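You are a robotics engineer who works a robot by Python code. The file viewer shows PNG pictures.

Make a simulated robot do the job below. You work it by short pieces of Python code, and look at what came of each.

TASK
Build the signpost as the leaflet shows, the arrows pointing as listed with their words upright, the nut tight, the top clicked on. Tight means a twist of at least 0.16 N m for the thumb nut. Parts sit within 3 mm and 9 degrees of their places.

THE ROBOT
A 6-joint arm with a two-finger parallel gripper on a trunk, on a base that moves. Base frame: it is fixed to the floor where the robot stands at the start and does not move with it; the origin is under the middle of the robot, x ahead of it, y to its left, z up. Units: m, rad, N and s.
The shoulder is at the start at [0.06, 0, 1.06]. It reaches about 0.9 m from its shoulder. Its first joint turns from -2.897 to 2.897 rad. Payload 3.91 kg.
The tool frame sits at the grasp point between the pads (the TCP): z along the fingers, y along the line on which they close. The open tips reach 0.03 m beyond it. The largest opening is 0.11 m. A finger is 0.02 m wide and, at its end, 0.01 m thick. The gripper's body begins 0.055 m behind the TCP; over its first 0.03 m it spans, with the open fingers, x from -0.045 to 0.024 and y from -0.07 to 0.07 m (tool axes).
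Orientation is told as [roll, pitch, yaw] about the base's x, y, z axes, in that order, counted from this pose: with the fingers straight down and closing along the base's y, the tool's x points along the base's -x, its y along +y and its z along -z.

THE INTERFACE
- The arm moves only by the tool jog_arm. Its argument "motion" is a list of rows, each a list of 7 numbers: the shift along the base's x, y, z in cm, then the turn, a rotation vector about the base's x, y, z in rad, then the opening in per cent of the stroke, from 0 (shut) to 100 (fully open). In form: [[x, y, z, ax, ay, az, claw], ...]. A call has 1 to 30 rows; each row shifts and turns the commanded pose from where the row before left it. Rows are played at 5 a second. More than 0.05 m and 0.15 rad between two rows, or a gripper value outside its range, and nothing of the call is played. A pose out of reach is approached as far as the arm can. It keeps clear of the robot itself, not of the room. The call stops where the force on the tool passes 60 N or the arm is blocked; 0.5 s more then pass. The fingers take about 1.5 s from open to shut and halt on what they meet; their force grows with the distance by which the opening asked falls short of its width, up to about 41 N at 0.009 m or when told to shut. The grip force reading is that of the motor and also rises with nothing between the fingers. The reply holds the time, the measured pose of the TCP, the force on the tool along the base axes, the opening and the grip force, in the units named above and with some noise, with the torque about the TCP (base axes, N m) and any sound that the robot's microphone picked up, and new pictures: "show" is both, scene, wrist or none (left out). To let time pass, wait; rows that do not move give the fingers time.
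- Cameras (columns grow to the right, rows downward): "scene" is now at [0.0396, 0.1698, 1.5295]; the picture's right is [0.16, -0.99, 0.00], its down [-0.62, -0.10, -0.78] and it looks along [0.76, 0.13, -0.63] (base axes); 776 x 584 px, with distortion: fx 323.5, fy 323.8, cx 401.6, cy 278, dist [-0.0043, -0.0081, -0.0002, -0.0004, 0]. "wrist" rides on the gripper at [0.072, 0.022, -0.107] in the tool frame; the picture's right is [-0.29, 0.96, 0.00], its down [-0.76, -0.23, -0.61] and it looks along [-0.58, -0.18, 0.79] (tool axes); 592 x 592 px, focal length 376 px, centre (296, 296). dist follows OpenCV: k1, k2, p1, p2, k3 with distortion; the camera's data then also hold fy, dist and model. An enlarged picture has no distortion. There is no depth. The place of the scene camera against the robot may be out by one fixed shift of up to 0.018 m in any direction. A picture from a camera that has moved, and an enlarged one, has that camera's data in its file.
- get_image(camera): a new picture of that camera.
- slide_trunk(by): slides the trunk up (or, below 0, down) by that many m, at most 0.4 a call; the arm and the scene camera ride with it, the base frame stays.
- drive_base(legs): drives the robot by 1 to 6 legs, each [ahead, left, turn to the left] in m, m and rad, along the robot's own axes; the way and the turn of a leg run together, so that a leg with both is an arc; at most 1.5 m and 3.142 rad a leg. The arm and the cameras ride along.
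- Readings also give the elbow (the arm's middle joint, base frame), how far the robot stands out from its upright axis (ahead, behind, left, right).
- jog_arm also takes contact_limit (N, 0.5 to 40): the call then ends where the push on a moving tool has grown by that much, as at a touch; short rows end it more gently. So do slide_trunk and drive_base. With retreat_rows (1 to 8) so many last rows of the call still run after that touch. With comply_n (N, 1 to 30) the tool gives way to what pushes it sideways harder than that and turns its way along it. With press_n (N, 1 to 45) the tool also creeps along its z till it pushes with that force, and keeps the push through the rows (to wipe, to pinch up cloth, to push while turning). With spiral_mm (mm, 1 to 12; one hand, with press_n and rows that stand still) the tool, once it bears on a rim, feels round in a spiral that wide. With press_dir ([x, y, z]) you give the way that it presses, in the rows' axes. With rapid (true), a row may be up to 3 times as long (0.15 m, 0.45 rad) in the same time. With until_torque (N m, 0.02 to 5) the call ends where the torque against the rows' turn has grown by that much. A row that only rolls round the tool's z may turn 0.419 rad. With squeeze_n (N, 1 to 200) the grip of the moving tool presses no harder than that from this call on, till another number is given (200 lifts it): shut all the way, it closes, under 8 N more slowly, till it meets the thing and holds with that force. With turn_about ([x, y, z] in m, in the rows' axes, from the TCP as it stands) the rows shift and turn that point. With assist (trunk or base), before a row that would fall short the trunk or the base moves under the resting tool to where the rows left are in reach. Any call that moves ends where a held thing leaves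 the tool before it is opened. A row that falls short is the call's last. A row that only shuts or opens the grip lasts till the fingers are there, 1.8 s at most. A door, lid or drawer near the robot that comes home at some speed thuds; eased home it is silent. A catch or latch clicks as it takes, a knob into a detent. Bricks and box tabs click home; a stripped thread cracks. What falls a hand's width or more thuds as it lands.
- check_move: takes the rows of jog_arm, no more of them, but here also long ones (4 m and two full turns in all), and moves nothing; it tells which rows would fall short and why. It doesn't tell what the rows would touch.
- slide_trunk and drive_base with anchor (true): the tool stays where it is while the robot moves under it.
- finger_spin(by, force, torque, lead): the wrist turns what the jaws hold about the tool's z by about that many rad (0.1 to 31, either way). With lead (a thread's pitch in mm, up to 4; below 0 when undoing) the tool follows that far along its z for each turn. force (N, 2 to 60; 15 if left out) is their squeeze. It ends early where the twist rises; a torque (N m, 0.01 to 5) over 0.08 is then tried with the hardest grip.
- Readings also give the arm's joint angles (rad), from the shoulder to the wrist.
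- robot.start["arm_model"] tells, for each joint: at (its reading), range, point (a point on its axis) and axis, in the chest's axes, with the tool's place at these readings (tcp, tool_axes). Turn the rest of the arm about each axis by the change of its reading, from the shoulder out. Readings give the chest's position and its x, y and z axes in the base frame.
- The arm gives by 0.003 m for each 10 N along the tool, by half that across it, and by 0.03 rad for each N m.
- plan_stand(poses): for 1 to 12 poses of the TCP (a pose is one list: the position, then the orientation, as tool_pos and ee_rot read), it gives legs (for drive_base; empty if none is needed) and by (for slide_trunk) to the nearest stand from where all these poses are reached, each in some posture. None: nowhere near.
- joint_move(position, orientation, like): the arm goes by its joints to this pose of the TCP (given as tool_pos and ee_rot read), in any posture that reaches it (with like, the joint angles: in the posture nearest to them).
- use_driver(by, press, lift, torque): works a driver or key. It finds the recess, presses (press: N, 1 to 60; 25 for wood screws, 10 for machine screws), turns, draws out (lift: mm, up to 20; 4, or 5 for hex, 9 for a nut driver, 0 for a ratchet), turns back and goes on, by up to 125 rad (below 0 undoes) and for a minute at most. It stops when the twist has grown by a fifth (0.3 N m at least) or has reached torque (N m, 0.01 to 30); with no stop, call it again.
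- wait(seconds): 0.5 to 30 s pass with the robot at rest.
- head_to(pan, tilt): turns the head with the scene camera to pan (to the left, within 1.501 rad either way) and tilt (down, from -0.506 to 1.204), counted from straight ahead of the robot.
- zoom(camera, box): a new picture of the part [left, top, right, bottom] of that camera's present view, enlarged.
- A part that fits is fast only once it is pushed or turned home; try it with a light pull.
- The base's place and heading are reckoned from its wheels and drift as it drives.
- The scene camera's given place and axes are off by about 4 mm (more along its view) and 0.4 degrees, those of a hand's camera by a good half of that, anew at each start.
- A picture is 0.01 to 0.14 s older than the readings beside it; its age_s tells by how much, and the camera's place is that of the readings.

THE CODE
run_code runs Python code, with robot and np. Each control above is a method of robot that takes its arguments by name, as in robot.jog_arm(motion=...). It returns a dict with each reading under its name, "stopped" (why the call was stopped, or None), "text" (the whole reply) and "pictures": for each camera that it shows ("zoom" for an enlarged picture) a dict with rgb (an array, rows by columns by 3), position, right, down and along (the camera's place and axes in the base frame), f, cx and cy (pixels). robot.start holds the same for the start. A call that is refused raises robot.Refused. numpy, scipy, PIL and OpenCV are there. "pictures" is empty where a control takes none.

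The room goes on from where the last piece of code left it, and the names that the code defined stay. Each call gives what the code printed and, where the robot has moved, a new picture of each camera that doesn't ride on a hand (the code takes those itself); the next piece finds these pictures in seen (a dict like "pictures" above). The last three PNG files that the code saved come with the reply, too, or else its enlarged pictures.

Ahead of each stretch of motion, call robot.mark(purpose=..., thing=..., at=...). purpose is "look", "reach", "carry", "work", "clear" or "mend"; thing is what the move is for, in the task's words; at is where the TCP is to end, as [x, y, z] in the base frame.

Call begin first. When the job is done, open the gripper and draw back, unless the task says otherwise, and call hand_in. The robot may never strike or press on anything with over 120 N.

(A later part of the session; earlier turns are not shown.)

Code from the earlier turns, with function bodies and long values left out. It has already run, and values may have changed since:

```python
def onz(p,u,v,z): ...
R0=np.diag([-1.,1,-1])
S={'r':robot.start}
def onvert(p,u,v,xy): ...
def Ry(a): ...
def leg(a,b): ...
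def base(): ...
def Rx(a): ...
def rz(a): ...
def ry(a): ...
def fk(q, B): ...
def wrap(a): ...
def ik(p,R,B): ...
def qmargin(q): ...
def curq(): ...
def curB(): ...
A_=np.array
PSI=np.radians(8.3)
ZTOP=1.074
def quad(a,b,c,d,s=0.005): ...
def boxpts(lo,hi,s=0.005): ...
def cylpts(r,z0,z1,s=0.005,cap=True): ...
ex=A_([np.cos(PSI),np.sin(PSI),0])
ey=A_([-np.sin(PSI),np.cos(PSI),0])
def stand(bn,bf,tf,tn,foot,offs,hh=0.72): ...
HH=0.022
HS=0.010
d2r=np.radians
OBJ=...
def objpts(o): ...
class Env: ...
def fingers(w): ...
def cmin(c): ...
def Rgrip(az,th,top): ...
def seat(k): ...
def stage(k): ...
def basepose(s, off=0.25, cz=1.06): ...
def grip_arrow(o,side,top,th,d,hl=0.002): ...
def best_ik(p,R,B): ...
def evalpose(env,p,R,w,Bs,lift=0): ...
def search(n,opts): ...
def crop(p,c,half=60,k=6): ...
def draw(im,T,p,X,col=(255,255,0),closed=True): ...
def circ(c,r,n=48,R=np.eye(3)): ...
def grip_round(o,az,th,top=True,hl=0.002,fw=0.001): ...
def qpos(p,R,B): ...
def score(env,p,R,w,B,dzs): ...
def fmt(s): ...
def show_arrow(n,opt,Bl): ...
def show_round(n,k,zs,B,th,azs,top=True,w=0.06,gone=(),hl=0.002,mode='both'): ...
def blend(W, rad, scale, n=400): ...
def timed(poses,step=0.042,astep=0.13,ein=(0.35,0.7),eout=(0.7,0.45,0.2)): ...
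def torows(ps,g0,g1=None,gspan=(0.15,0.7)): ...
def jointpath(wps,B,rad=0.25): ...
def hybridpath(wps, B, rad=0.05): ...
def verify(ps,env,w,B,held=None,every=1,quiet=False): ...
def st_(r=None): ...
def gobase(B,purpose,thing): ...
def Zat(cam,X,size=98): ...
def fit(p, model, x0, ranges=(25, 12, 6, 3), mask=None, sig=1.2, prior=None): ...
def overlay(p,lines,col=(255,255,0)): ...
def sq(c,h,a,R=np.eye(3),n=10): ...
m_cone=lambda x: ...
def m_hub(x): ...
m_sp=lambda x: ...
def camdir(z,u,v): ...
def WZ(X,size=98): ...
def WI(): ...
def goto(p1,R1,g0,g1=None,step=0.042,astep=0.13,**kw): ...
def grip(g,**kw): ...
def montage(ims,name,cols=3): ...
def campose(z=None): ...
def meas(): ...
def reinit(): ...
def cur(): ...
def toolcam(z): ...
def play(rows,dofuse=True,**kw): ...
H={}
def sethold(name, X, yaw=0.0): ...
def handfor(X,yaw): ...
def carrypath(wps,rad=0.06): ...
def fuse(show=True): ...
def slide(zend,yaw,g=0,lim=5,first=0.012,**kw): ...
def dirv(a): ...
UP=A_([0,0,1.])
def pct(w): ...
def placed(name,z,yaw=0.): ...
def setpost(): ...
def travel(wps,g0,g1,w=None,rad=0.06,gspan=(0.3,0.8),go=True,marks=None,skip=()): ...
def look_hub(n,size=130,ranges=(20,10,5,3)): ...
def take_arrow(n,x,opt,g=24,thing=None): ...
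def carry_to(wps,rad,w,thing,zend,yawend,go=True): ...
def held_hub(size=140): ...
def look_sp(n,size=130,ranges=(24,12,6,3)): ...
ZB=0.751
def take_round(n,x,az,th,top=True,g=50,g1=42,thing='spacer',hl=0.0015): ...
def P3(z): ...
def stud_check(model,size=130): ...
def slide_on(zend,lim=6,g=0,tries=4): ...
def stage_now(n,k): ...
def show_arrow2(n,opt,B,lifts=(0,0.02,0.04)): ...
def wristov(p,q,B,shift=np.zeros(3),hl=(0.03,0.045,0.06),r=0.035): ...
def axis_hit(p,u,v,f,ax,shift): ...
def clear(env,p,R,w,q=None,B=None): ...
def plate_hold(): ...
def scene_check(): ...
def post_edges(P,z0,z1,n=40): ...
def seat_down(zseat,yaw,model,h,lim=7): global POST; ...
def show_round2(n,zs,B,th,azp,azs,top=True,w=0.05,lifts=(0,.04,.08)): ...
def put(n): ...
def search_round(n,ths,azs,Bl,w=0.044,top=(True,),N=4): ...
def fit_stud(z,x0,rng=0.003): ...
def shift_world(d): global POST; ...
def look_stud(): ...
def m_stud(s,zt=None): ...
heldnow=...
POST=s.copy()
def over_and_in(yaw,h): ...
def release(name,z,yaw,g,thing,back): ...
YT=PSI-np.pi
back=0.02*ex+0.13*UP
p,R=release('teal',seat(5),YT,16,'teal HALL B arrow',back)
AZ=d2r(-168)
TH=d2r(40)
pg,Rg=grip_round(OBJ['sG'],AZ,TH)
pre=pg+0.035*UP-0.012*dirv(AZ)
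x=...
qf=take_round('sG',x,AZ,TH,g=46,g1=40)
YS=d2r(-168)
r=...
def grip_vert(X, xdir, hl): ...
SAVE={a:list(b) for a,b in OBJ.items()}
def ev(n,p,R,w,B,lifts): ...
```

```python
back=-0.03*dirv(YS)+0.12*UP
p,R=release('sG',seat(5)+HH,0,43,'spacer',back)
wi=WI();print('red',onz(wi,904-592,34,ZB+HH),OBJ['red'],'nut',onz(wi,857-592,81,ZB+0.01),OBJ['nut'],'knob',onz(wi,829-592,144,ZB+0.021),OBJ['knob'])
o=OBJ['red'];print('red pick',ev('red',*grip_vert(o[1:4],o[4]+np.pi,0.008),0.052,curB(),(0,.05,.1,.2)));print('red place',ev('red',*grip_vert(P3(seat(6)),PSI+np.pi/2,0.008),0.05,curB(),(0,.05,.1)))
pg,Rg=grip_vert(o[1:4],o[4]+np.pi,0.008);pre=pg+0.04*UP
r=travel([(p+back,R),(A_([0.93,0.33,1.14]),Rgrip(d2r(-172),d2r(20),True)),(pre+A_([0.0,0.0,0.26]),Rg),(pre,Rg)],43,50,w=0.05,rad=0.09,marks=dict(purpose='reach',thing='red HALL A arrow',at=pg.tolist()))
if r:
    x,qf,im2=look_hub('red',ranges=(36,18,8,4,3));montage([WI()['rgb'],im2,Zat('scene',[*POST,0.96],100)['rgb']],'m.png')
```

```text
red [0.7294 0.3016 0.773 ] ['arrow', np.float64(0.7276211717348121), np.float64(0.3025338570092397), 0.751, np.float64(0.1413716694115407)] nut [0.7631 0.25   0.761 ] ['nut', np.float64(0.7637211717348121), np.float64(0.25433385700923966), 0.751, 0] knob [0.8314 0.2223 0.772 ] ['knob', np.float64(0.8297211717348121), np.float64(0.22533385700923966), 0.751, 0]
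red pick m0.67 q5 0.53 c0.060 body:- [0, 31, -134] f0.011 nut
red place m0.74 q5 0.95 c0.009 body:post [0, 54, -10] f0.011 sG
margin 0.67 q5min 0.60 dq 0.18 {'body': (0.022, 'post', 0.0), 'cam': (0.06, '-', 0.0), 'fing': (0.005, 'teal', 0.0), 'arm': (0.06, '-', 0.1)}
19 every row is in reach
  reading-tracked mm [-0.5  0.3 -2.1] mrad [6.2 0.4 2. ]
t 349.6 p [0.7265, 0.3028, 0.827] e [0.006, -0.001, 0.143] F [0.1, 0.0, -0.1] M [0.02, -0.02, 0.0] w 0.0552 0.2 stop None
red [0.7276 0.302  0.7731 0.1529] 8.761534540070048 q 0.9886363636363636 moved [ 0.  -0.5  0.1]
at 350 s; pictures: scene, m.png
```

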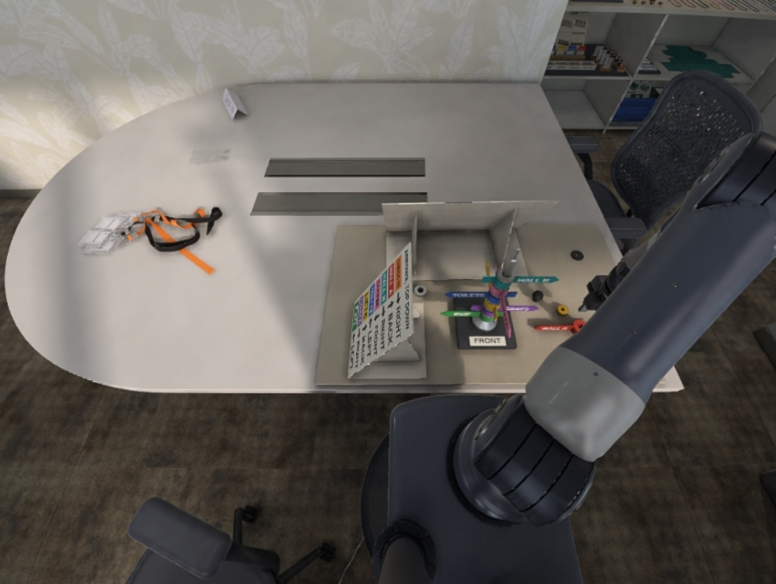

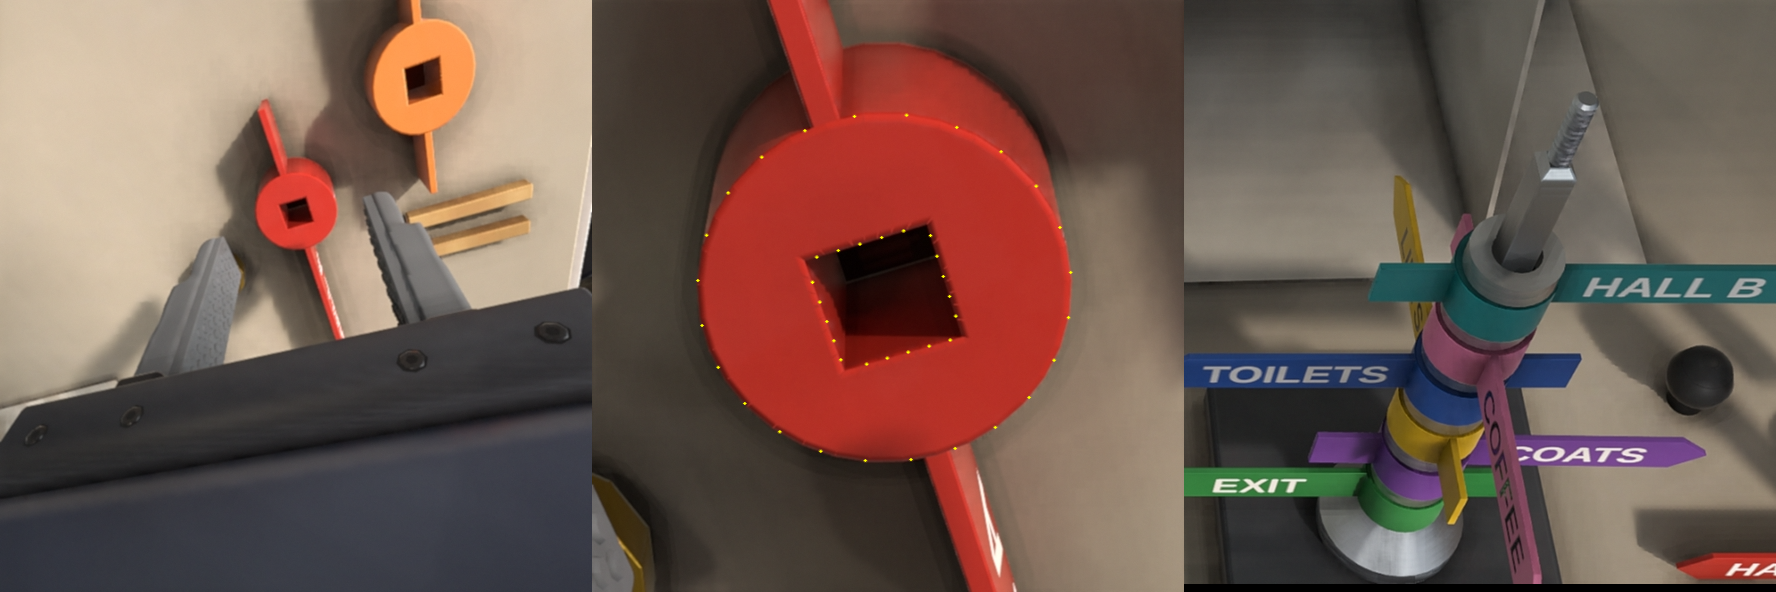

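```python
def take_hub(n,x,xdir,hl,thing):
    OBJ[n][1:]=[x[0],x[1],x[2]-HH,x[3]]
    pg,Rg=grip_vert(OBJ[n][1:4],xdir,hl);robot.mark(purpose='reach',thing=thing,at=pg.tolist())
    r=goto(pg,Rg,50,44,contact_limit=4);st_()
    if r['stopped']: return 0
    r=grip(0);st_();fuse();x,qf,im=look_hub(n,140);sethold(n,x[:3]-HH*UP,x[3]);print(H['c']);return qf
wi=WI();OBJ['orange'][1:3]=onz(wi,423,77,ZB+HH)[:2];print(OBJ['orange'])
YR=PSI-np.pi/2
if take_hub('red',x,x[3]+np.pi,0.009,'red HALL A arrow')>0.6:
    X0,y0=heldnow()
    r=carry_to([(X0+0.05*UP-0.005*ex,y0),(X0+A_([-0.005,0.0,0.2]),y0-0.9),(P3(ZTOP+0.03)-0.17*ex,YR+0.1),(P3(ZTOP+0.022),YR),(P3(ZTOP+0.006),YR)],[0.03,0.08,0.08,0.015],0.038,'red HALL A arrow',seat(6),YR)
    if r:
        x,qf,zh=held_hub()
        if qf>0.5 and np.linalg.norm(x[:3]-heldnow()[0]-HH*UP)<0.001: montage(seat_down(seat(6),YR,m_hub,HH),'m.png')
        else: montage([overlay(zh,m_hub(x)),WI()['rgb']],'m.png')
```

```text
['arrow', np.float64(0.6803306833744881), np.float64(0.35749911304804965), 0.751, np.float64(3.2934362985132997)]
  reading-tracked mm [ 0.2 -0.1 -0.3] mrad [-3.6 -2.6 -3.1]
t 351.6 p [0.7281, 0.3017, 0.79] e [-0.005, -0.003, 0.15] F [0.3, 0.2, 0.5] M [0.01, 0.02, -0.01] w 0.0487 0.1 stop None
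t 352.4 p [0.7286, 0.3016, 0.7903] e [-0.004, -0.004, 0.15] F [1.0, 0.0, 0.5] M [-0.04, -0.04, 0.01] w 0.0363 41.4 stop None
  reading-tracked mm [ 0.6 -0.2  0.1] mrad [ 1.  -0.8  0.1]
red [0.7269 0.3018 0.7733 0.156 ] 8.938701216717957 q 0.8522727272727273 moved [-0.8 -0.3  0.2]
[0.0012 0.0001 0.0388]
margin 0.66 q5min 0.53 dq 0.18 {'body': (0.06, '-', 0.0), 'cam': (0.06, '-', 0.0), 'fing': (0.015, 'nut', 0.0), 'arm': (0.06, '-', 0.1), 'held': (0.006, 'post', 0.95)}
19 every row is in reach
  reading-tracked mm [ 0.4 -0.1  1.2] mrad [2.4 3.8 3.6]
t 357.2 p [0.9768, 0.322, 1.1197] e [-0.007, 0.0, -1.429] F [0.1, 0.0, -1.1] M [0.0, -0.03, 0.04] w 0.0363 41.0 stop None
held hub moved mm [-0.  -0.4 -0.5] deg 0.01 q 0.8636363636363636
  reading-tracked mm [ 0.1 -0.   0.5] mrad [-1.9 -2.5 -3.9]
t 358.7 p [0.9784, 0.3227, 1.0922] e [-0.002, -0.005, -1.436] F [1.0, -0.2, -0.7] M [-0.01, 0.01, 0.02] w 0.0363 41.2 stop None
part [ 0.9776  0.3226  1.0736 -1.4349] 0.875 stud [0.9779 0.3235] 1.7566575805242062 stud-part mm [0.29 0.84]
post [0.978  0.3238]
  reading-tracked mm [-0.3  0.1  1.8] mrad [-2.4 -1.8  4.3]
t 361.8 p [0.9768, 0.3231, 1.0272] e [-0.002, -0.005, -1.427] F [-1.5, -0.5, 5.5] M [0.02, 0.06, 0.0] w 0.0363 40.6 stop None
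held (array([0.978 , 0.3238, 0.9874]), np.float64(-1.4216477422683023))
seat 0.99
at 362 s; pictures: scene, m.png
```

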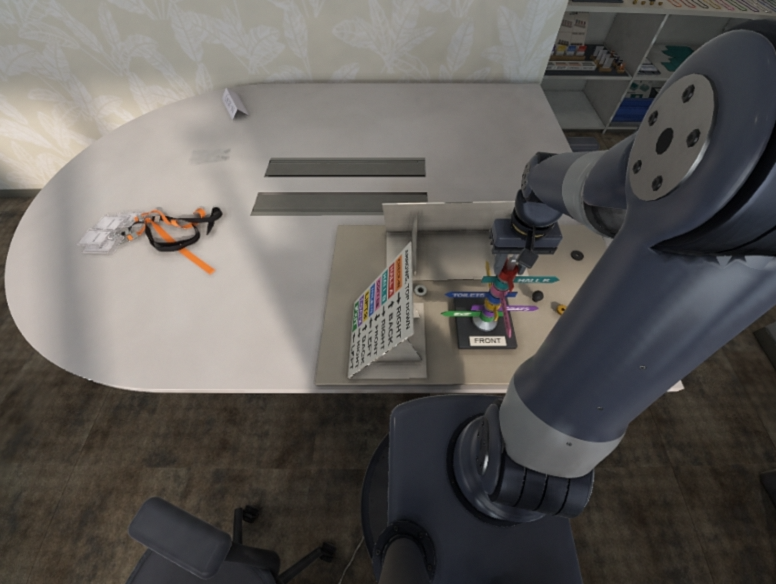

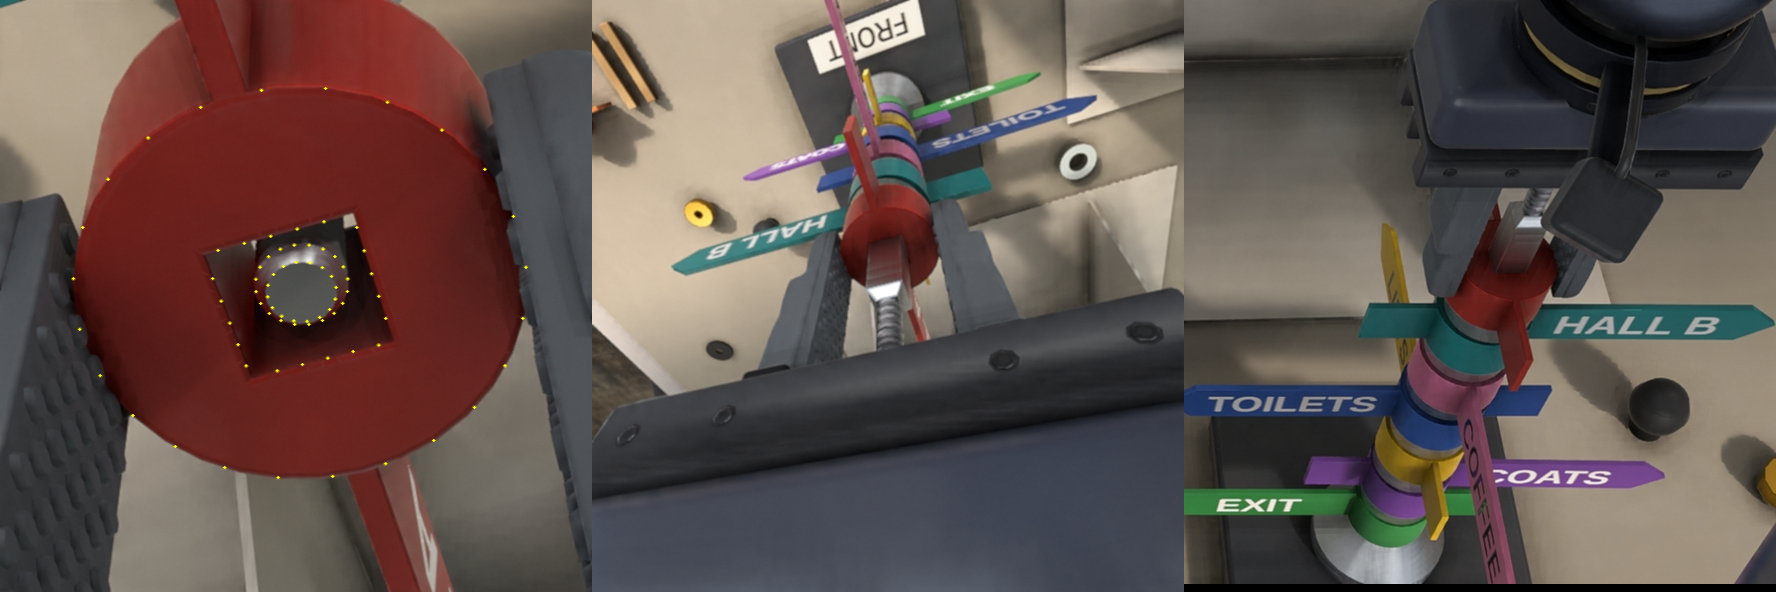

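```python
wi=WI();print(onz(wi,1078-592,162,ZB+HS),OBJ['sD'])
OBJ['sD'][1:3]=[1.1545,0.2485]
p,R=cur();SAVE={a:list(b) for a,b in OBJ.items()};OBJ['red'][1:]=[*POST,seat(6),YR];setpost()
env=Env(OBJ,skip=('sD',));B=curB()
for th,az,off in [(15,3,0.02),(15,3,0.035),(12,5,0.035),(18,3,0.02),(15,8,0.03)]:
    pg,Rg=grip_round(OBJ['sD'],d2r(az),d2r(th))
    wps=[(p,R),(p+0.10*UP,R),(A_([*(pg[:2]-off*ex[:2]),1.12]),Rg),(pg-off*ex+0.10*UP,Rg),(pg+0.03*UP-0.005*ex,Rg),(pg,Rg)]
    print(th,az,off,end=' ');verify(timed(hybridpath(wps,B,0.05),step=0.02),env,0.048,B)
OBJ.update(SAVE)
```

```text
[1.1539 0.2495 0.761 ] ['spacer', np.float64(1.1531739200421662), np.float64(0.24883059549947487), 0.751, 0]
15 3 0.02 margin 0.76 q5min 0.50 dq 0.14 {'body': (0.007, 'post', 0.0), 'cam': (0.033, 'leaflet', 0.81), 'fing': (0.005, 'red', 0.0), 'arm': (0.044, 'leaflet', 0.89)}
15 3 0.035 margin 0.76 q5min 0.50 dq 0.14 {'body': (0.007, 'post', 0.0), 'cam': (0.033, 'leaflet', 0.78), 'fing': (0.005, 'red', 0.0), 'arm': (0.044, 'leaflet', 0.89)}
12 5 0.035 margin 0.75 q5min 0.50 dq 0.14 {'body': (0.007, 'post', 0.0), 'cam': (0.034, 'leaflet', 0.78), 'fing': (0.005, 'red', 0.0), 'arm': (0.04, 'list', 0.97)}
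18 3 0.02 margin 0.76 q5min 0.51 dq 0.14 {'body': (0.007, 'post', 0.0), 'cam': (0.033, 'leaflet', 0.81), 'fing': (0.005, 'red', 0.0), 'arm': (0.041, 'red', 0.86)}
15 8 0.03 margin 0.74 q5min 0.53 dq 0.14 {'body': (0.007, 'post', 0.0), 'cam': (0.038, 'leaflet', 0.81), 'fing': (0.005, 'red', 0.0), 'arm': (0.039, 'leaflet', 0.89)}
at 362 s; pictures: none, as the robot has not moved
```

```python
p,R=release('red',seat(6),YR,44,'red HALL A arrow',0.10*UP)
AZ=d2r(7);TH=d2r(14)
pg,Rg=grip_round(OBJ['sD'],AZ,TH);pre=pg+0.03*UP-0.005*ex
r=travel([(p+0.11*UP,R),(A_([*(pg[:2]-0.028*ex[:2]),1.13]),Rg),(pg-0.028*ex+0.10*UP,Rg),(pre,Rg)],44,44,w=0.048,rad=0.04,marks=dict(purpose='reach',thing='spacer',at=pg.tolist()))
if r:
    x,qf,im=look_sp('sD');montage([WI()['rgb'],im,Zat('scene',[*POST,0.97],100)['rgb']],'m.png')
```

```text
margin 0.72 q5min 0.56 dq 0.14 {'body': (0.007, 'post', 0.0), 'cam': (0.037, 'leaflet', 0.84), 'fing': (0.005, 'red', 0.0), 'arm': (0.04, 'leaflet', 0.96)}
24 every row is in reach
  reading-tracked mm [-0.5 -0.7 -1.7] mrad [ 0.7 -5.8 -3.2]
t 368.5 p [1.1475, 0.2467, 0.8125] e [-0.001, 0.251, -3.023] F [0.7, 0.6, -0.3] M [0.0, -0.03, -0.02] w 0.0488 0.0 stop None
sD [1.1572 0.2498 0.7631] q 0.9583333333333334 moved [2.7 1.3 2.1]
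at 369 s; pictures: scene, m.png
```

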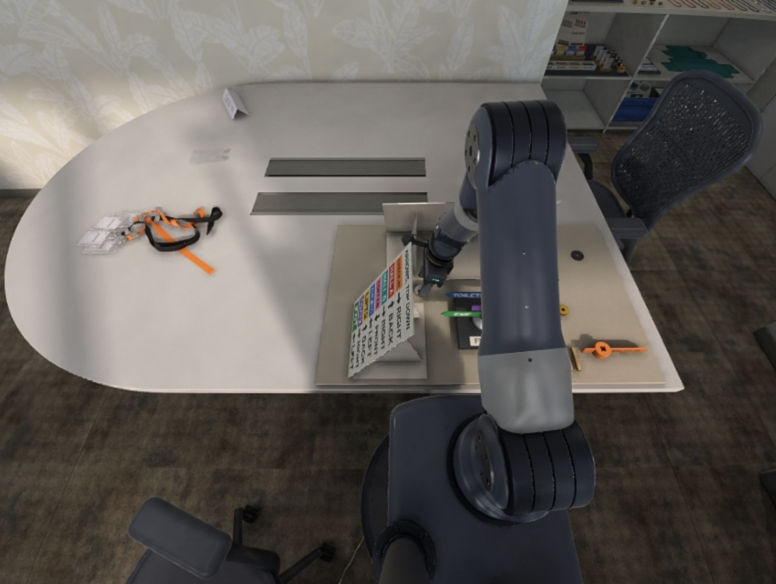

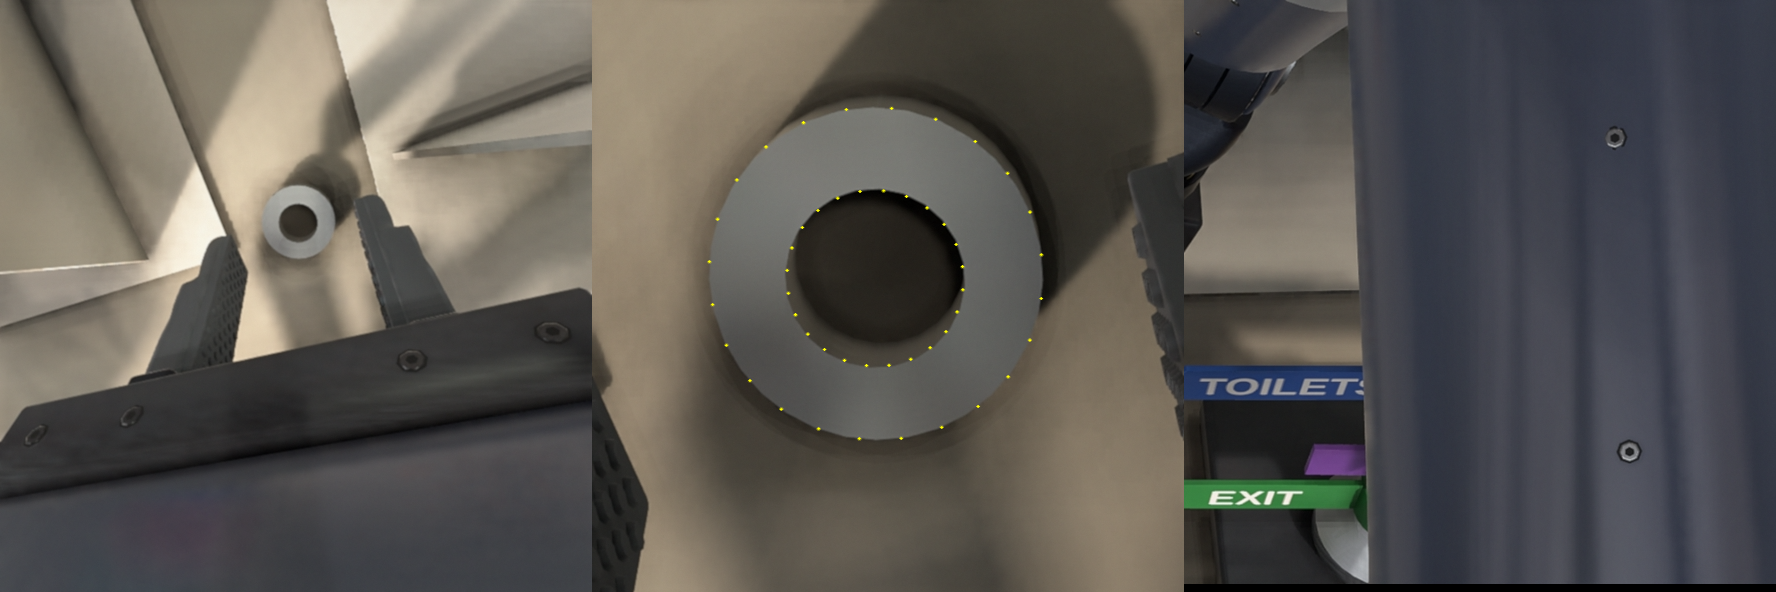

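```python
qf=take_round('sD',x,AZ,TH,g=43,g1=38,hl=0.0027)
YS=PSI
if qf and qf>0.6:
    X0,y0=heldnow()
    r=carry_to([(X0+0.03*UP-0.004*ex,y0),(X0+0.10*UP-0.028*ex,y0),(A_([*(X0[:2]-0.03*ex[:2]),1.105]),y0),(P3(ZTOP+0.028),YS),(P3(ZTOP+0.006),YS)],[0.03,0.04,0.05,0.02],0.034,'spacer',seat(6)+HH,YS)
    if r: montage(seat_down(seat(6)+HH,YS,m_sp,HS),'m.png')
```

```text
reading-tracked mm [ 0.1  1.6 -1. ] mrad [ 2.8 -5.2 -2.1]
t 370.7 p [1.1557, 0.251, 0.7858] e [-0.003, 0.25, -3.022] F [-0.6, 0.5, 0.0] M [0.01, 0.01, 0.0] w 0.0424 0.2 stop None
t 371.3 p [1.1554, 0.2501, 0.7867] e [-0.002, 0.241, -3.024] F [-0.4, 0.9, 2.2] M [0.02, 0.02, -0.03] w 0.0326 41.1 stop None
sD [1.1571 0.2502 0.7618] q 0.8333333333333334 moved [-0.1  0.5 -1.3]
[-0.0076 -0.0001  0.0345]
margin 0.65 q5min 0.52 dq 0.10 {'body': (0.022, 'leaflet', 0.29), 'cam': (0.038, 'leaflet', 0.18), 'fing': (0.017, 'post', 0.94), 'arm': (0.042, 'leaflet', 0.12), 'held': (0.006, 'post', 0.94)}
16 every row is in reach
  reading-tracked mm [-0.3 -0.1  0.4] mrad [0.1 6.9 2.1]
t 375.5 p [0.9755, 0.3233, 1.1168] e [-0.005, 0.244, -2.998] F [-0.7, 0.4, -0.4] M [0.01, -0.02, -0.01] w 0.0321 40.2 stop None
  reading-tracked mm [ 0.3  0.9 -0.7] mrad [ 2.4 -2.3  1.4]
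t 376.7 p [0.9772, 0.3248, 1.0987] e [-0.005, 0.253, -2.998] F [0.2, 0.0, -0.1] M [-0.01, 0.03, -0.03] w 0.0321 41.3 stop None
part [0.9781 0.324  1.0738] 0.6354166666666666 stud [0.9791 0.3227] 1.7302869926436715 stud-part mm [ 1.01 -1.31]
post [0.9791 0.3228]
STOPPED stopped in row 3: the force on the tool changed by as much as was asked; the commanded pose now lies on the row's line, as far along as the tool got
t 379.8 p [0.977, 0.3211, 1.0468] e [-0.005, 0.253, -2.998] F [-0.8, 0.2, 1.5] M [0.01, 0.04, -0.01] w 0.0321 41.6 stop stopped in row 3: the force on the tool changed by as much as was asked; the commanded pose now lies on the row's line, as far along as the tool got
held (array([0.9792, 0.3216, 1.0107]), np.float64(0.1467448525976264))
seat 1.012
at 380 s; pictures: scene, m.png
```

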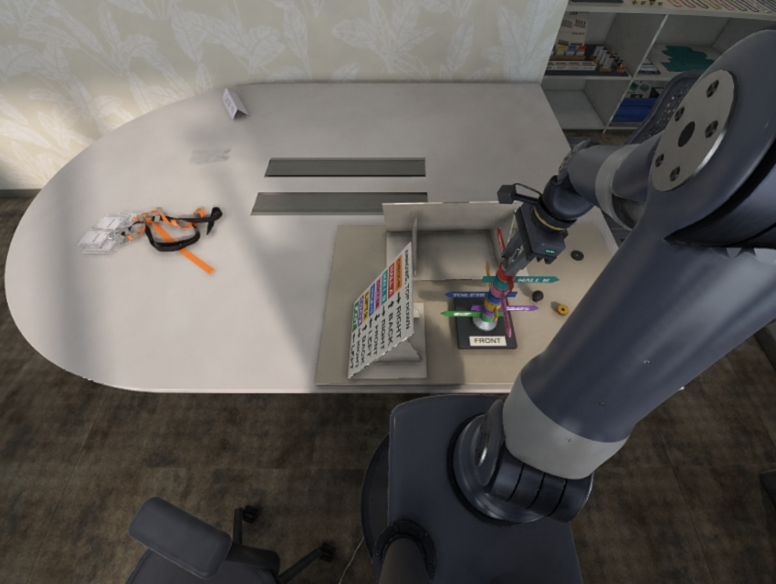

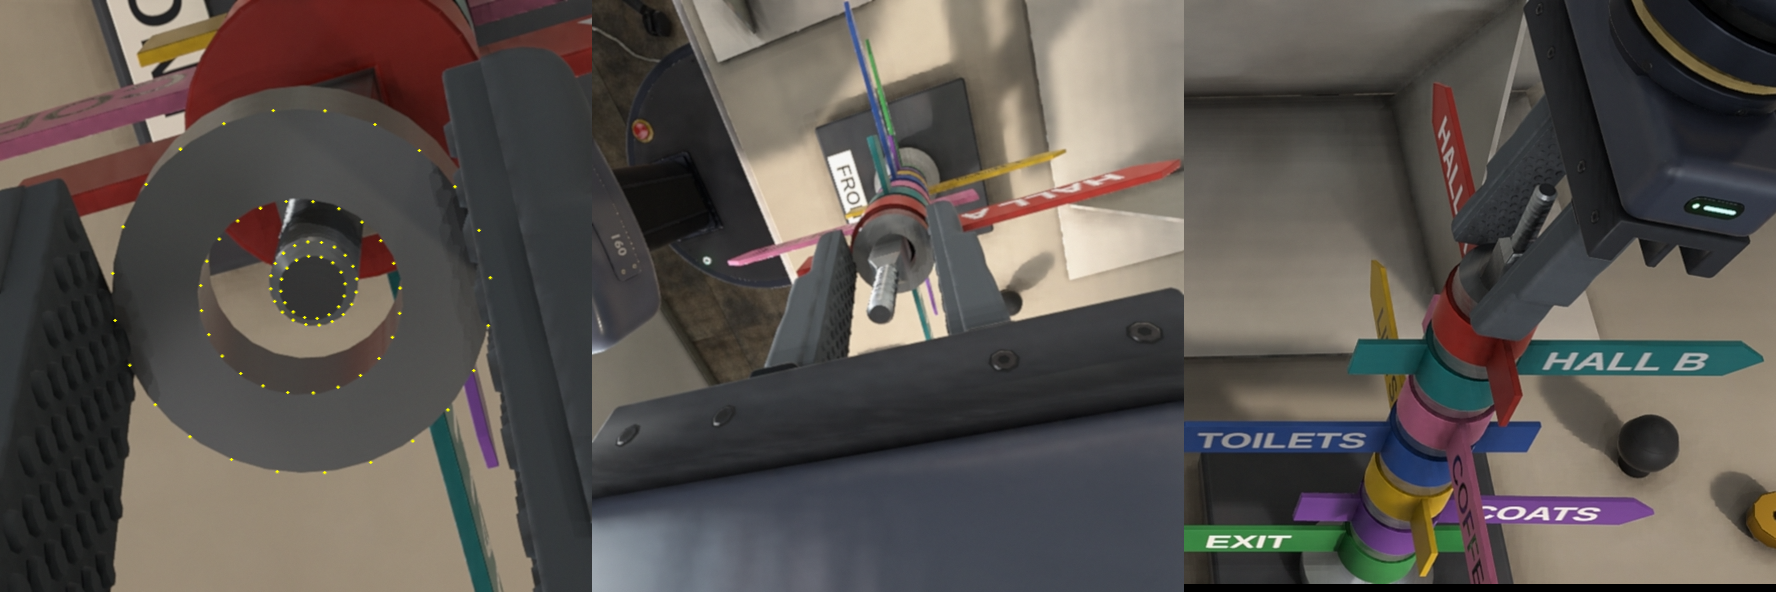

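```python
back=-0.02*ex+0.08*UP
p,R=release('sD',seat(6)+HH,0,44,'spacer',back)
o=OBJ['orange'];pg,Rg=grip_vert(o[1:4],o[4]+np.pi,0.005);pre=pg+0.04*UP
r=travel([(p+back,R),(A_([0.72,0.35,1.10]),Rg),(pre,Rg)],44,50,w=0.05,rad=0.1,marks=dict(purpose='reach',thing='orange CHECK-IN arrow',at=pg.tolist()))
if r:
    x,qf,im2=look_hub('orange',ranges=(36,18,8,4,3));montage([WI()['rgb'],im2,Zat('scene',[*POST,1.0],90)['rgb']],'m.png')
```

```text
margin 0.70 q5min 0.57 dq 0.10 {'body': (0.027, 'post', 0.0), 'cam': (0.06, '-', 0.0), 'fing': (0.004, 'red', 0.0), 'arm': (0.06, '-', 0.06)}
16 every row is in reach
  reading-tracked mm [-1.1  0.1 -0.1] mrad [-7.  -0.8 -4.5]
t 385.0 p [0.6797, 0.3572, 0.8258] e [0.006, 0.0, -2.994] F [-0.2, 0.9, 0.4] M [0.03, 0.03, -0.01] w 0.0555 0.1 stop None
orange [0.6832 0.3576 0.7729 3.2978] 188.94950221601732 q 0.8636363636363636 moved [ 2.9  0.1 -0.1]
at 385 s; pictures: scene, m.png
```

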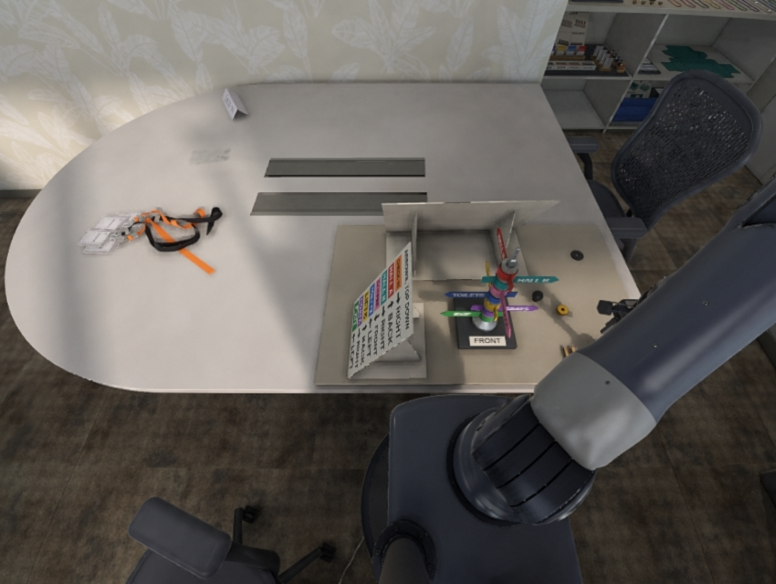

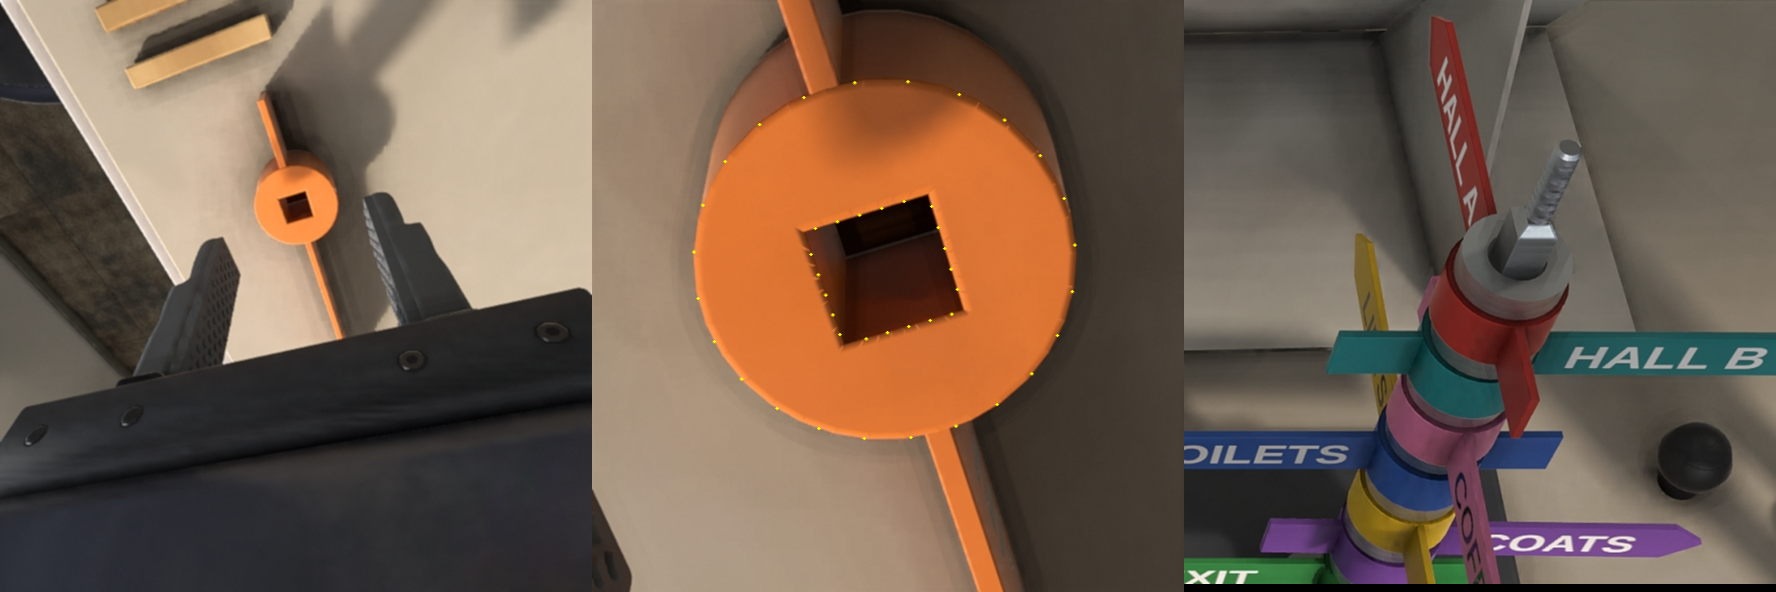

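```python
if take_hub('orange',x,x[3]+np.pi,0.005,'orange CHECK-IN arrow')>0.6:
    X0,y0=heldnow();YO_=y0+wrap(PSI+np.pi-y0)
    r=carry_to([(X0+0.05*UP,y0),(A_([0.74,0.35,1.09]),YO_),(P3(ZTOP+0.024),YO_),(P3(ZTOP+0.006),YO_)],[0.03,0.1,0.015],0.038,'orange CHECK-IN arrow',seat(7),YO_)
    if r:
        x,qf,zh=held_hub()
        if qf>0.5 and np.linalg.norm(x[:3]-heldnow()[0]-HH*UP)<0.001: montage(seat_down(seat(7),YO_,m_hub,HH),'m.png')
        else: montage([overlay(zh,m_hub(x)),WI()['rgb']],'m.png')
```

```text
reading-tracked mm [ 1.2  1.7 -0.1] mrad [ 4.  -1.1 -0.5]
t 387.0 p [0.6847, 0.3598, 0.7859] e [-0.003, 0.002, -2.987] F [-0.1, -0.2, 0.5] M [0.01, -0.01, 0.0] w 0.0482 0.0 stop None
t 388.0 p [0.6842, 0.3594, 0.7856] e [-0.003, 0.002, -2.987] F [0.4, -0.3, -0.1] M [0.01, -0.03, 0.0] w 0.0363 41.2 stop None
  reading-tracked mm [ 0.3  0.7 -0.4] mrad [ 0.3 -0.1  0.1]
orange [0.6833 0.3583 0.7734 3.2985] 188.9900489642535 q 0.8863636363636364 moved [0.1 0.7 0.5]
[-0.0004  0.0001  0.0343]
margin 0.72 q5min 0.50 dq 0.11 {'body': (0.06, '-', 0.0), 'cam': (0.06, '-', 0.0), 'fing': (0.018, 'post', 0.94), 'arm': (0.06, '-', 0.0), 'held': (0.006, 'post', 0.94)}
17 every row is in reach
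  reading-tracked mm [ 0.3 -0.4  0.3] mrad [-0.   1.2  3. ]
t 392.5 p [0.9801, 0.3219, 1.1145] e [-0.004, 0.0, -2.996] F [-0.1, -0.7, -0.5] M [0.03, -0.02, 0.01] w 0.0363 40.5 stop None
held hub moved mm [-0.1  0.  -0.2] deg 0.46 q 0.9090909090909091
  reading-tracked mm [ 0.3  0.1 -0.2] mrad [-0.5  2.3  2.6]
t 394.0 p [0.9801, 0.3224, 1.0859] e [-0.005, 0.0, -2.996] F [-0.6, 0.0, -0.5] M [0.03, 0.0, -0.01] w 0.0363 41.2 stop None
part [ 0.979   0.3228  1.0737 -2.9929] 0.8409090909090909 stud [0.9789 0.3221] 1.705879159026744 stud-part mm [-0.08 -0.69]
post [0.979  0.3221]
STOPPED stopped in row 2: the force on the tool changed by as much as was asked; the commanded pose now lies on the row's line, as far along as the tool got
t 396.3 p [0.9791, 0.3229, 1.0525] e [-0.005, 0.0, -2.996] F [-1.6, 0.6, 1.3] M [0.02, -0.01, -0.01] w 0.0363 41.1 stop stopped in row 2: the force on the tool changed by as much as was asked; the commanded pose now lies on the row's line, as far along as the tool got
held (array([0.9795, 0.3219, 1.0191]), np.float64(-2.993262623446287))
seat 1.022
at 396 s; pictures: scene, m.png
```

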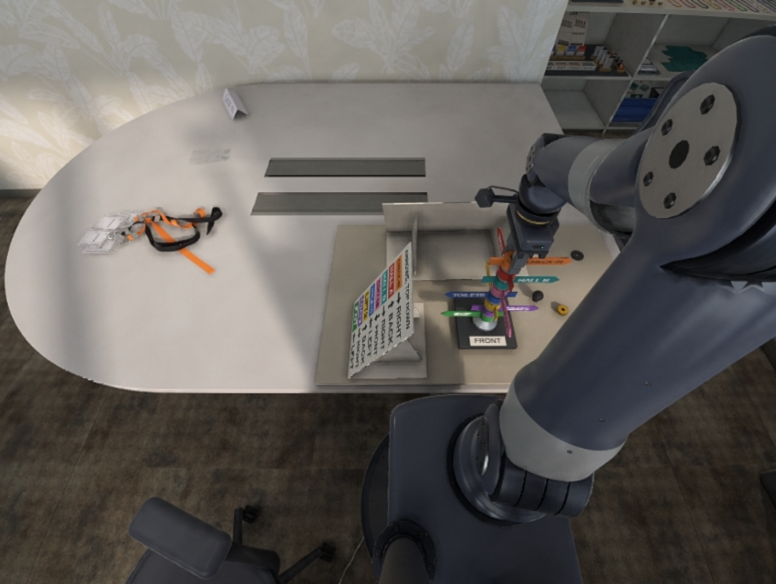

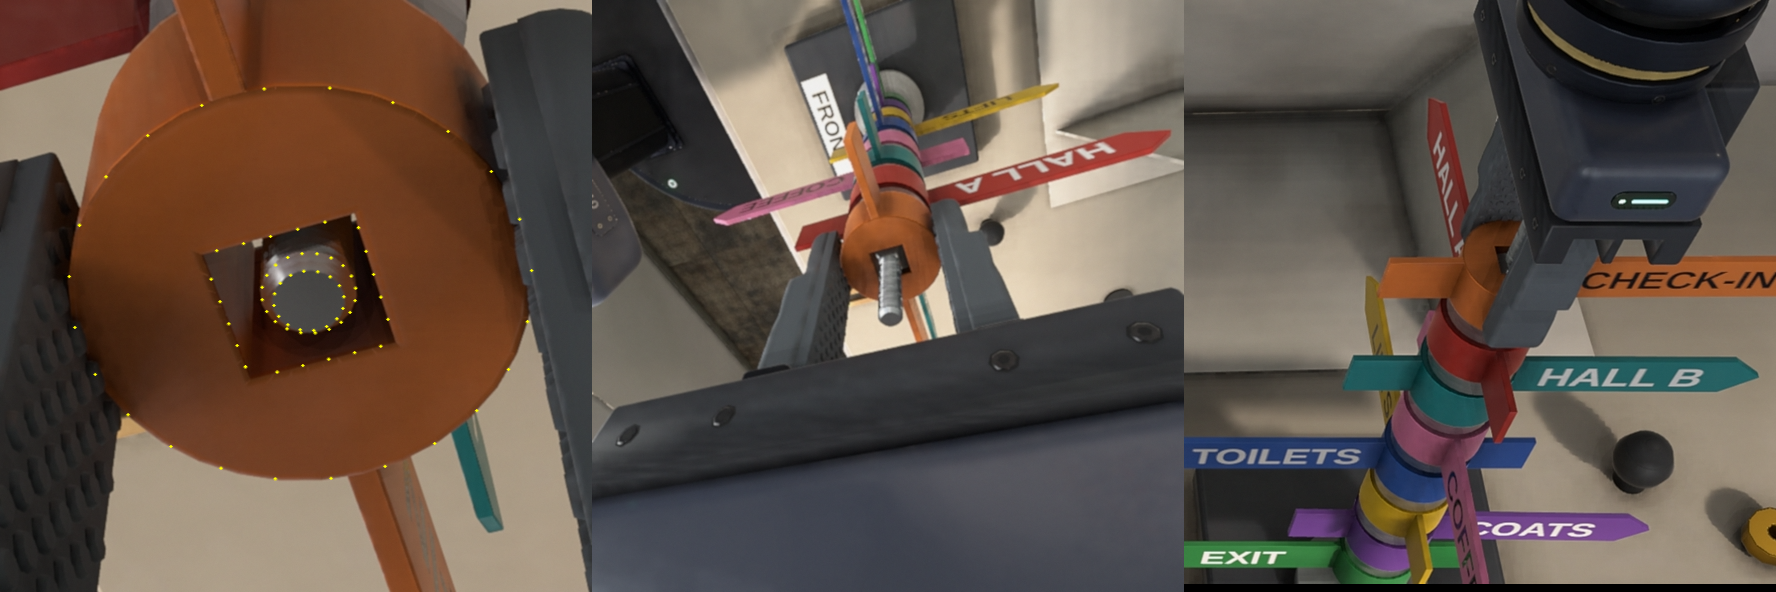

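```python
p,R=release('orange',seat(7),YO_,44,'orange CHECK-IN arrow',0.08*UP)
r=goto(p+0.085*UP,R,44);st_()
OBJ['nut'][1:3]=[0.7635,0.2525];OBJ['knob'][1:3]=[0.831,0.2235]
for s,off in [(-0.2,0.25),(-0.25,0.25),(-0.25,0.28)]:
    B=basepose(s,off,1.10);print(s,off)
    for n in('washer','nut','knob'):
        for xd in (8,140):
            print(n,xd,ev(n,*grip_vert(OBJ[n][1:4],d2r(xd),0.001 if n!='knob' else 0.013),0.05,B,(0,.05,.1)))
    print('post',ev('nut',*grip_vert(P3(1.048),d2r(8),0.001),0.05,B,(0,.05)))
z=Zat('scene',P3(1.045),50);zw=WZ(P3(1.05),120);montage([z['rgb'],zw['rgb'],Zat('scene',P3(0.92),130)['rgb']],'m.png')
```

```text
reading-tracked mm [-0.5  0.4  0.8] mrad [ 0.7  0.9 -0.6]
t 398.2 p [0.9793, 0.3217, 1.1395] e [-0.005, 0.0, -2.996] F [-0.1, -0.3, 0.4] M [-0.02, 0.02, 0.01] w 0.0484 0.0 stop None
-0.2 0.25
washer 8 m0.70 q5 0.95 c0.060 body:- [0, 55, 78] f0.060 -
washer 140 m0.70 q5 0.95 c0.060 body:- [0, 55, -54] f0.060 -
nut 8 m0.90 q5 0.40 c0.054 body:knob [0, 23, 87] f0.038 knob
nut 140 m0.90 q5 0.40 c0.043 body:purple [0, 23, -45] f0.046 knob
knob 8 m1.00 q5 0.52 c0.018 arm:orange [0, 30, 95] f0.039 nut
knob 140 m1.00 q5 0.52 c0.018 arm:orange [0, 30, -37] f0.044 purple
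post m0.70 q5 1.16 c0.060 body:- [0, 67, 119] f0.008 orange
-0.25 0.25
washer 8 m0.72 q5 0.92 c0.060 body:- [0, 53, 83] f0.060 -
washer 140 m0.72 q5 0.92 c0.060 body:- [0, 53, -49] f0.060 -
nut 8 m0.91 q5 0.40 c0.054 body:knob [0, 23, 94] f0.038 knob
nut 140 m0.91 q5 0.40 c0.043 body:purple [0, 23, -38] f0.046 knob
knob 8 m0.99 q5 0.54 c0.020 arm:orange [0, 31, 102] f0.039 nut
knob 140 m0.99 q5 0.54 c0.019 body:purple [0, 31, -30] f0.044 purple
post m0.68 q5 1.19 c0.060 body:- [0, 68, 125] f0.008 orange
-0.25 0.28
washer 8 m0.64 q5 1.03 c0.060 body:- [0, 59, 83] f0.060 -
washer 140 m0.64 q5 1.03 c0.060 body:- [0, 59, -49] f0.060 -
nut 8 m0.98 q5 0.48 c0.054 body:knob [0, 27, 94] f0.038 knob
nut 140 m0.98 q5 0.48 c0.043 body:purple [0, 27, -38] f0.046 knob
knob 8 m0.96 q5 0.61 c0.017 arm:orange [0, 35, 101] f0.039 nut
knob 140 m0.96 q5 0.61 c0.017 arm:orange [0, 35, -31] f0.044 purple
post m0.65 q5 1.22 c0.060 body:- [0, 70, 123] f0.008 orange
at 398 s; pictures: scene, m.png
```

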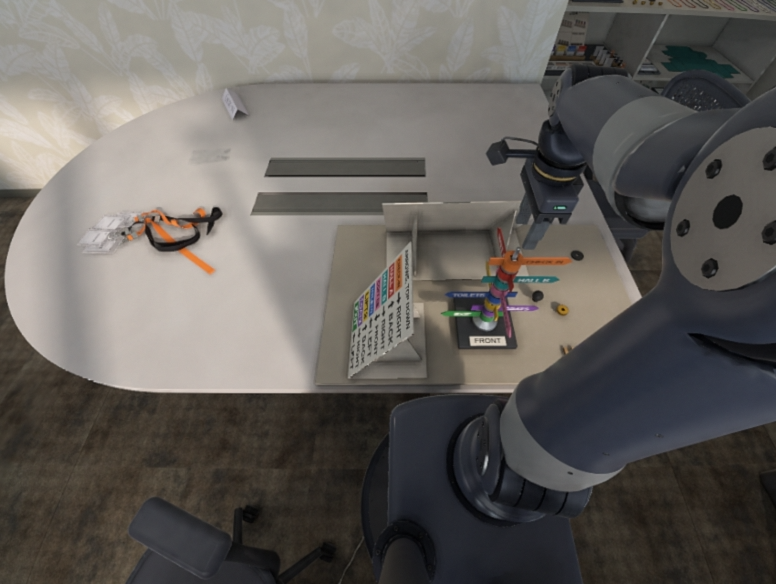

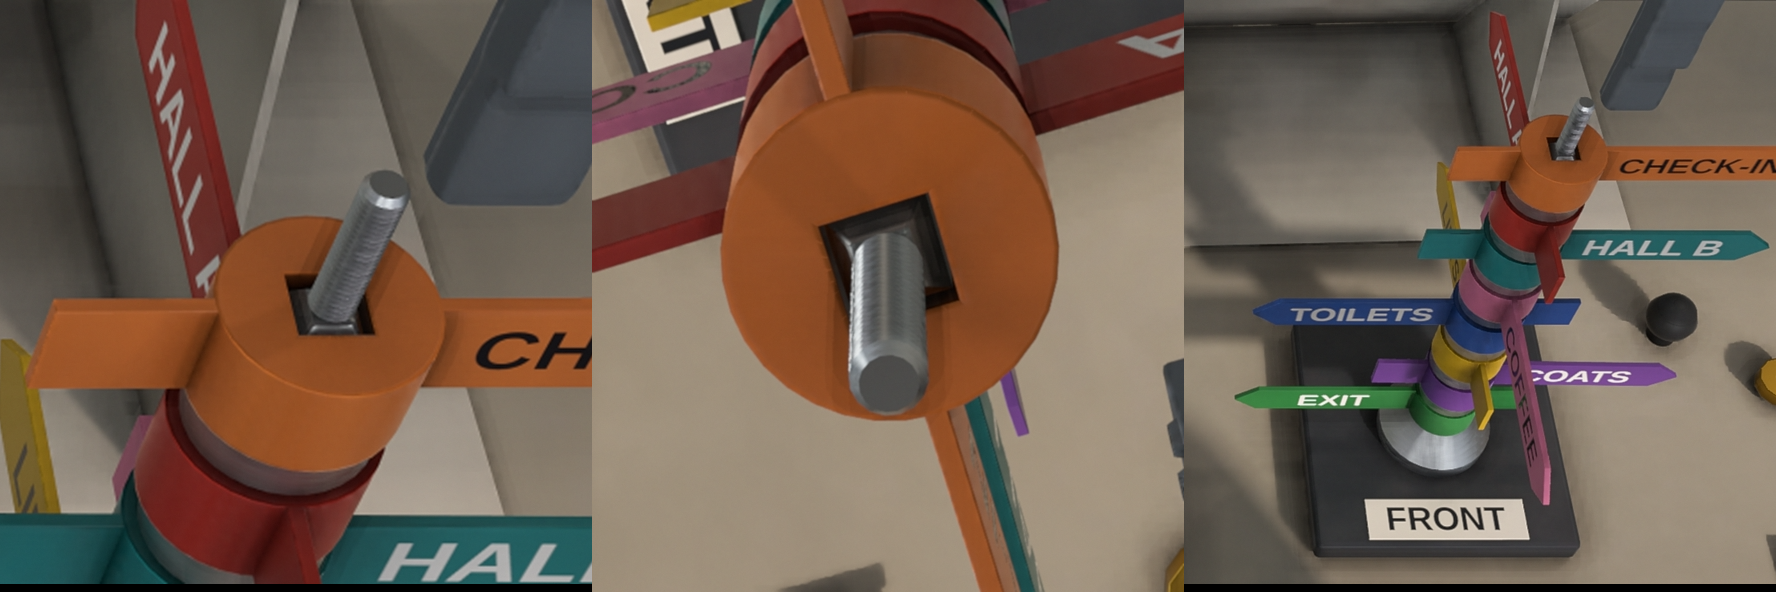

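```python
xh,qf=fit(zw,m_hub,[*POST,1.044,PSI],ranges=(30,15,8,4,3));print('hub',xh,qf,'stud on its axis',onvert(zw,889-592,384,xh[:2]),onz(zw,889-592,384,ZTOP))
r=gobase(basepose(-0.2,0.25),'reach','washer');S['scene']=r['pictures']['scene'];reinit();st_()
OBJ['washer'][1:3]=[0.693,0.046]
XD=d2r(35)
pg,Rg=grip_vert(OBJ['washer'][1:4],XD,0.0005);pre=pg+0.03*UP
r=travel([(pre+A_([0.005,0.04,0.16]),Rg),(pre,Rg)],44,50,w=0.055,rad=0.1,marks=dict(purpose='reach',thing='washer',at=pg.tolist()))
if r:
    X=A_(OBJ['washer'][1:4])+0.004*UP;z=WZ(X,130);montage([WI()['rgb'],z['rgb'],Zat('scene',X,60)['rgb']],'m.png')
```

```text
hub [0.9793 0.3224 1.0407 0.1522] 0.875 stud on its axis [0.9793 0.3224 1.0734] [0.9795 0.3223 1.074 ]
None [0.7165, 0.711, -1.424] [0.7182, 0.7139, 1.0994]
t 400.3 p [0.717, 0.3058, 1.1393] e [-0.005, 0.0, -2.997] F [-0.3, -0.5, -0.1] M [-0.02, 0.0, 0.01] w 0.0484 0.0 stop None
margin 0.70 q5min 1.00 dq 0.11 {'body': (0.06, '-', 0.0), 'cam': (0.05, 'leaflet', 0.64), 'fing': (0.029, 'washer', 0.93), 'arm': (0.06, '-', 0.0)}
13 every row is in reach
  reading-tracked mm [ 0.5  0.9 -0.5] mrad [ 1.  -5.3 -3.5]
t 404.0 p [0.693, 0.047, 0.8104] e [0.002, 0.006, -2.534] F [-0.3, 0.1, -0.4] M [0.0, -0.02, -0.01] w 0.0548 0.1 stop None
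at 404 s; pictures: scene, m.png
```

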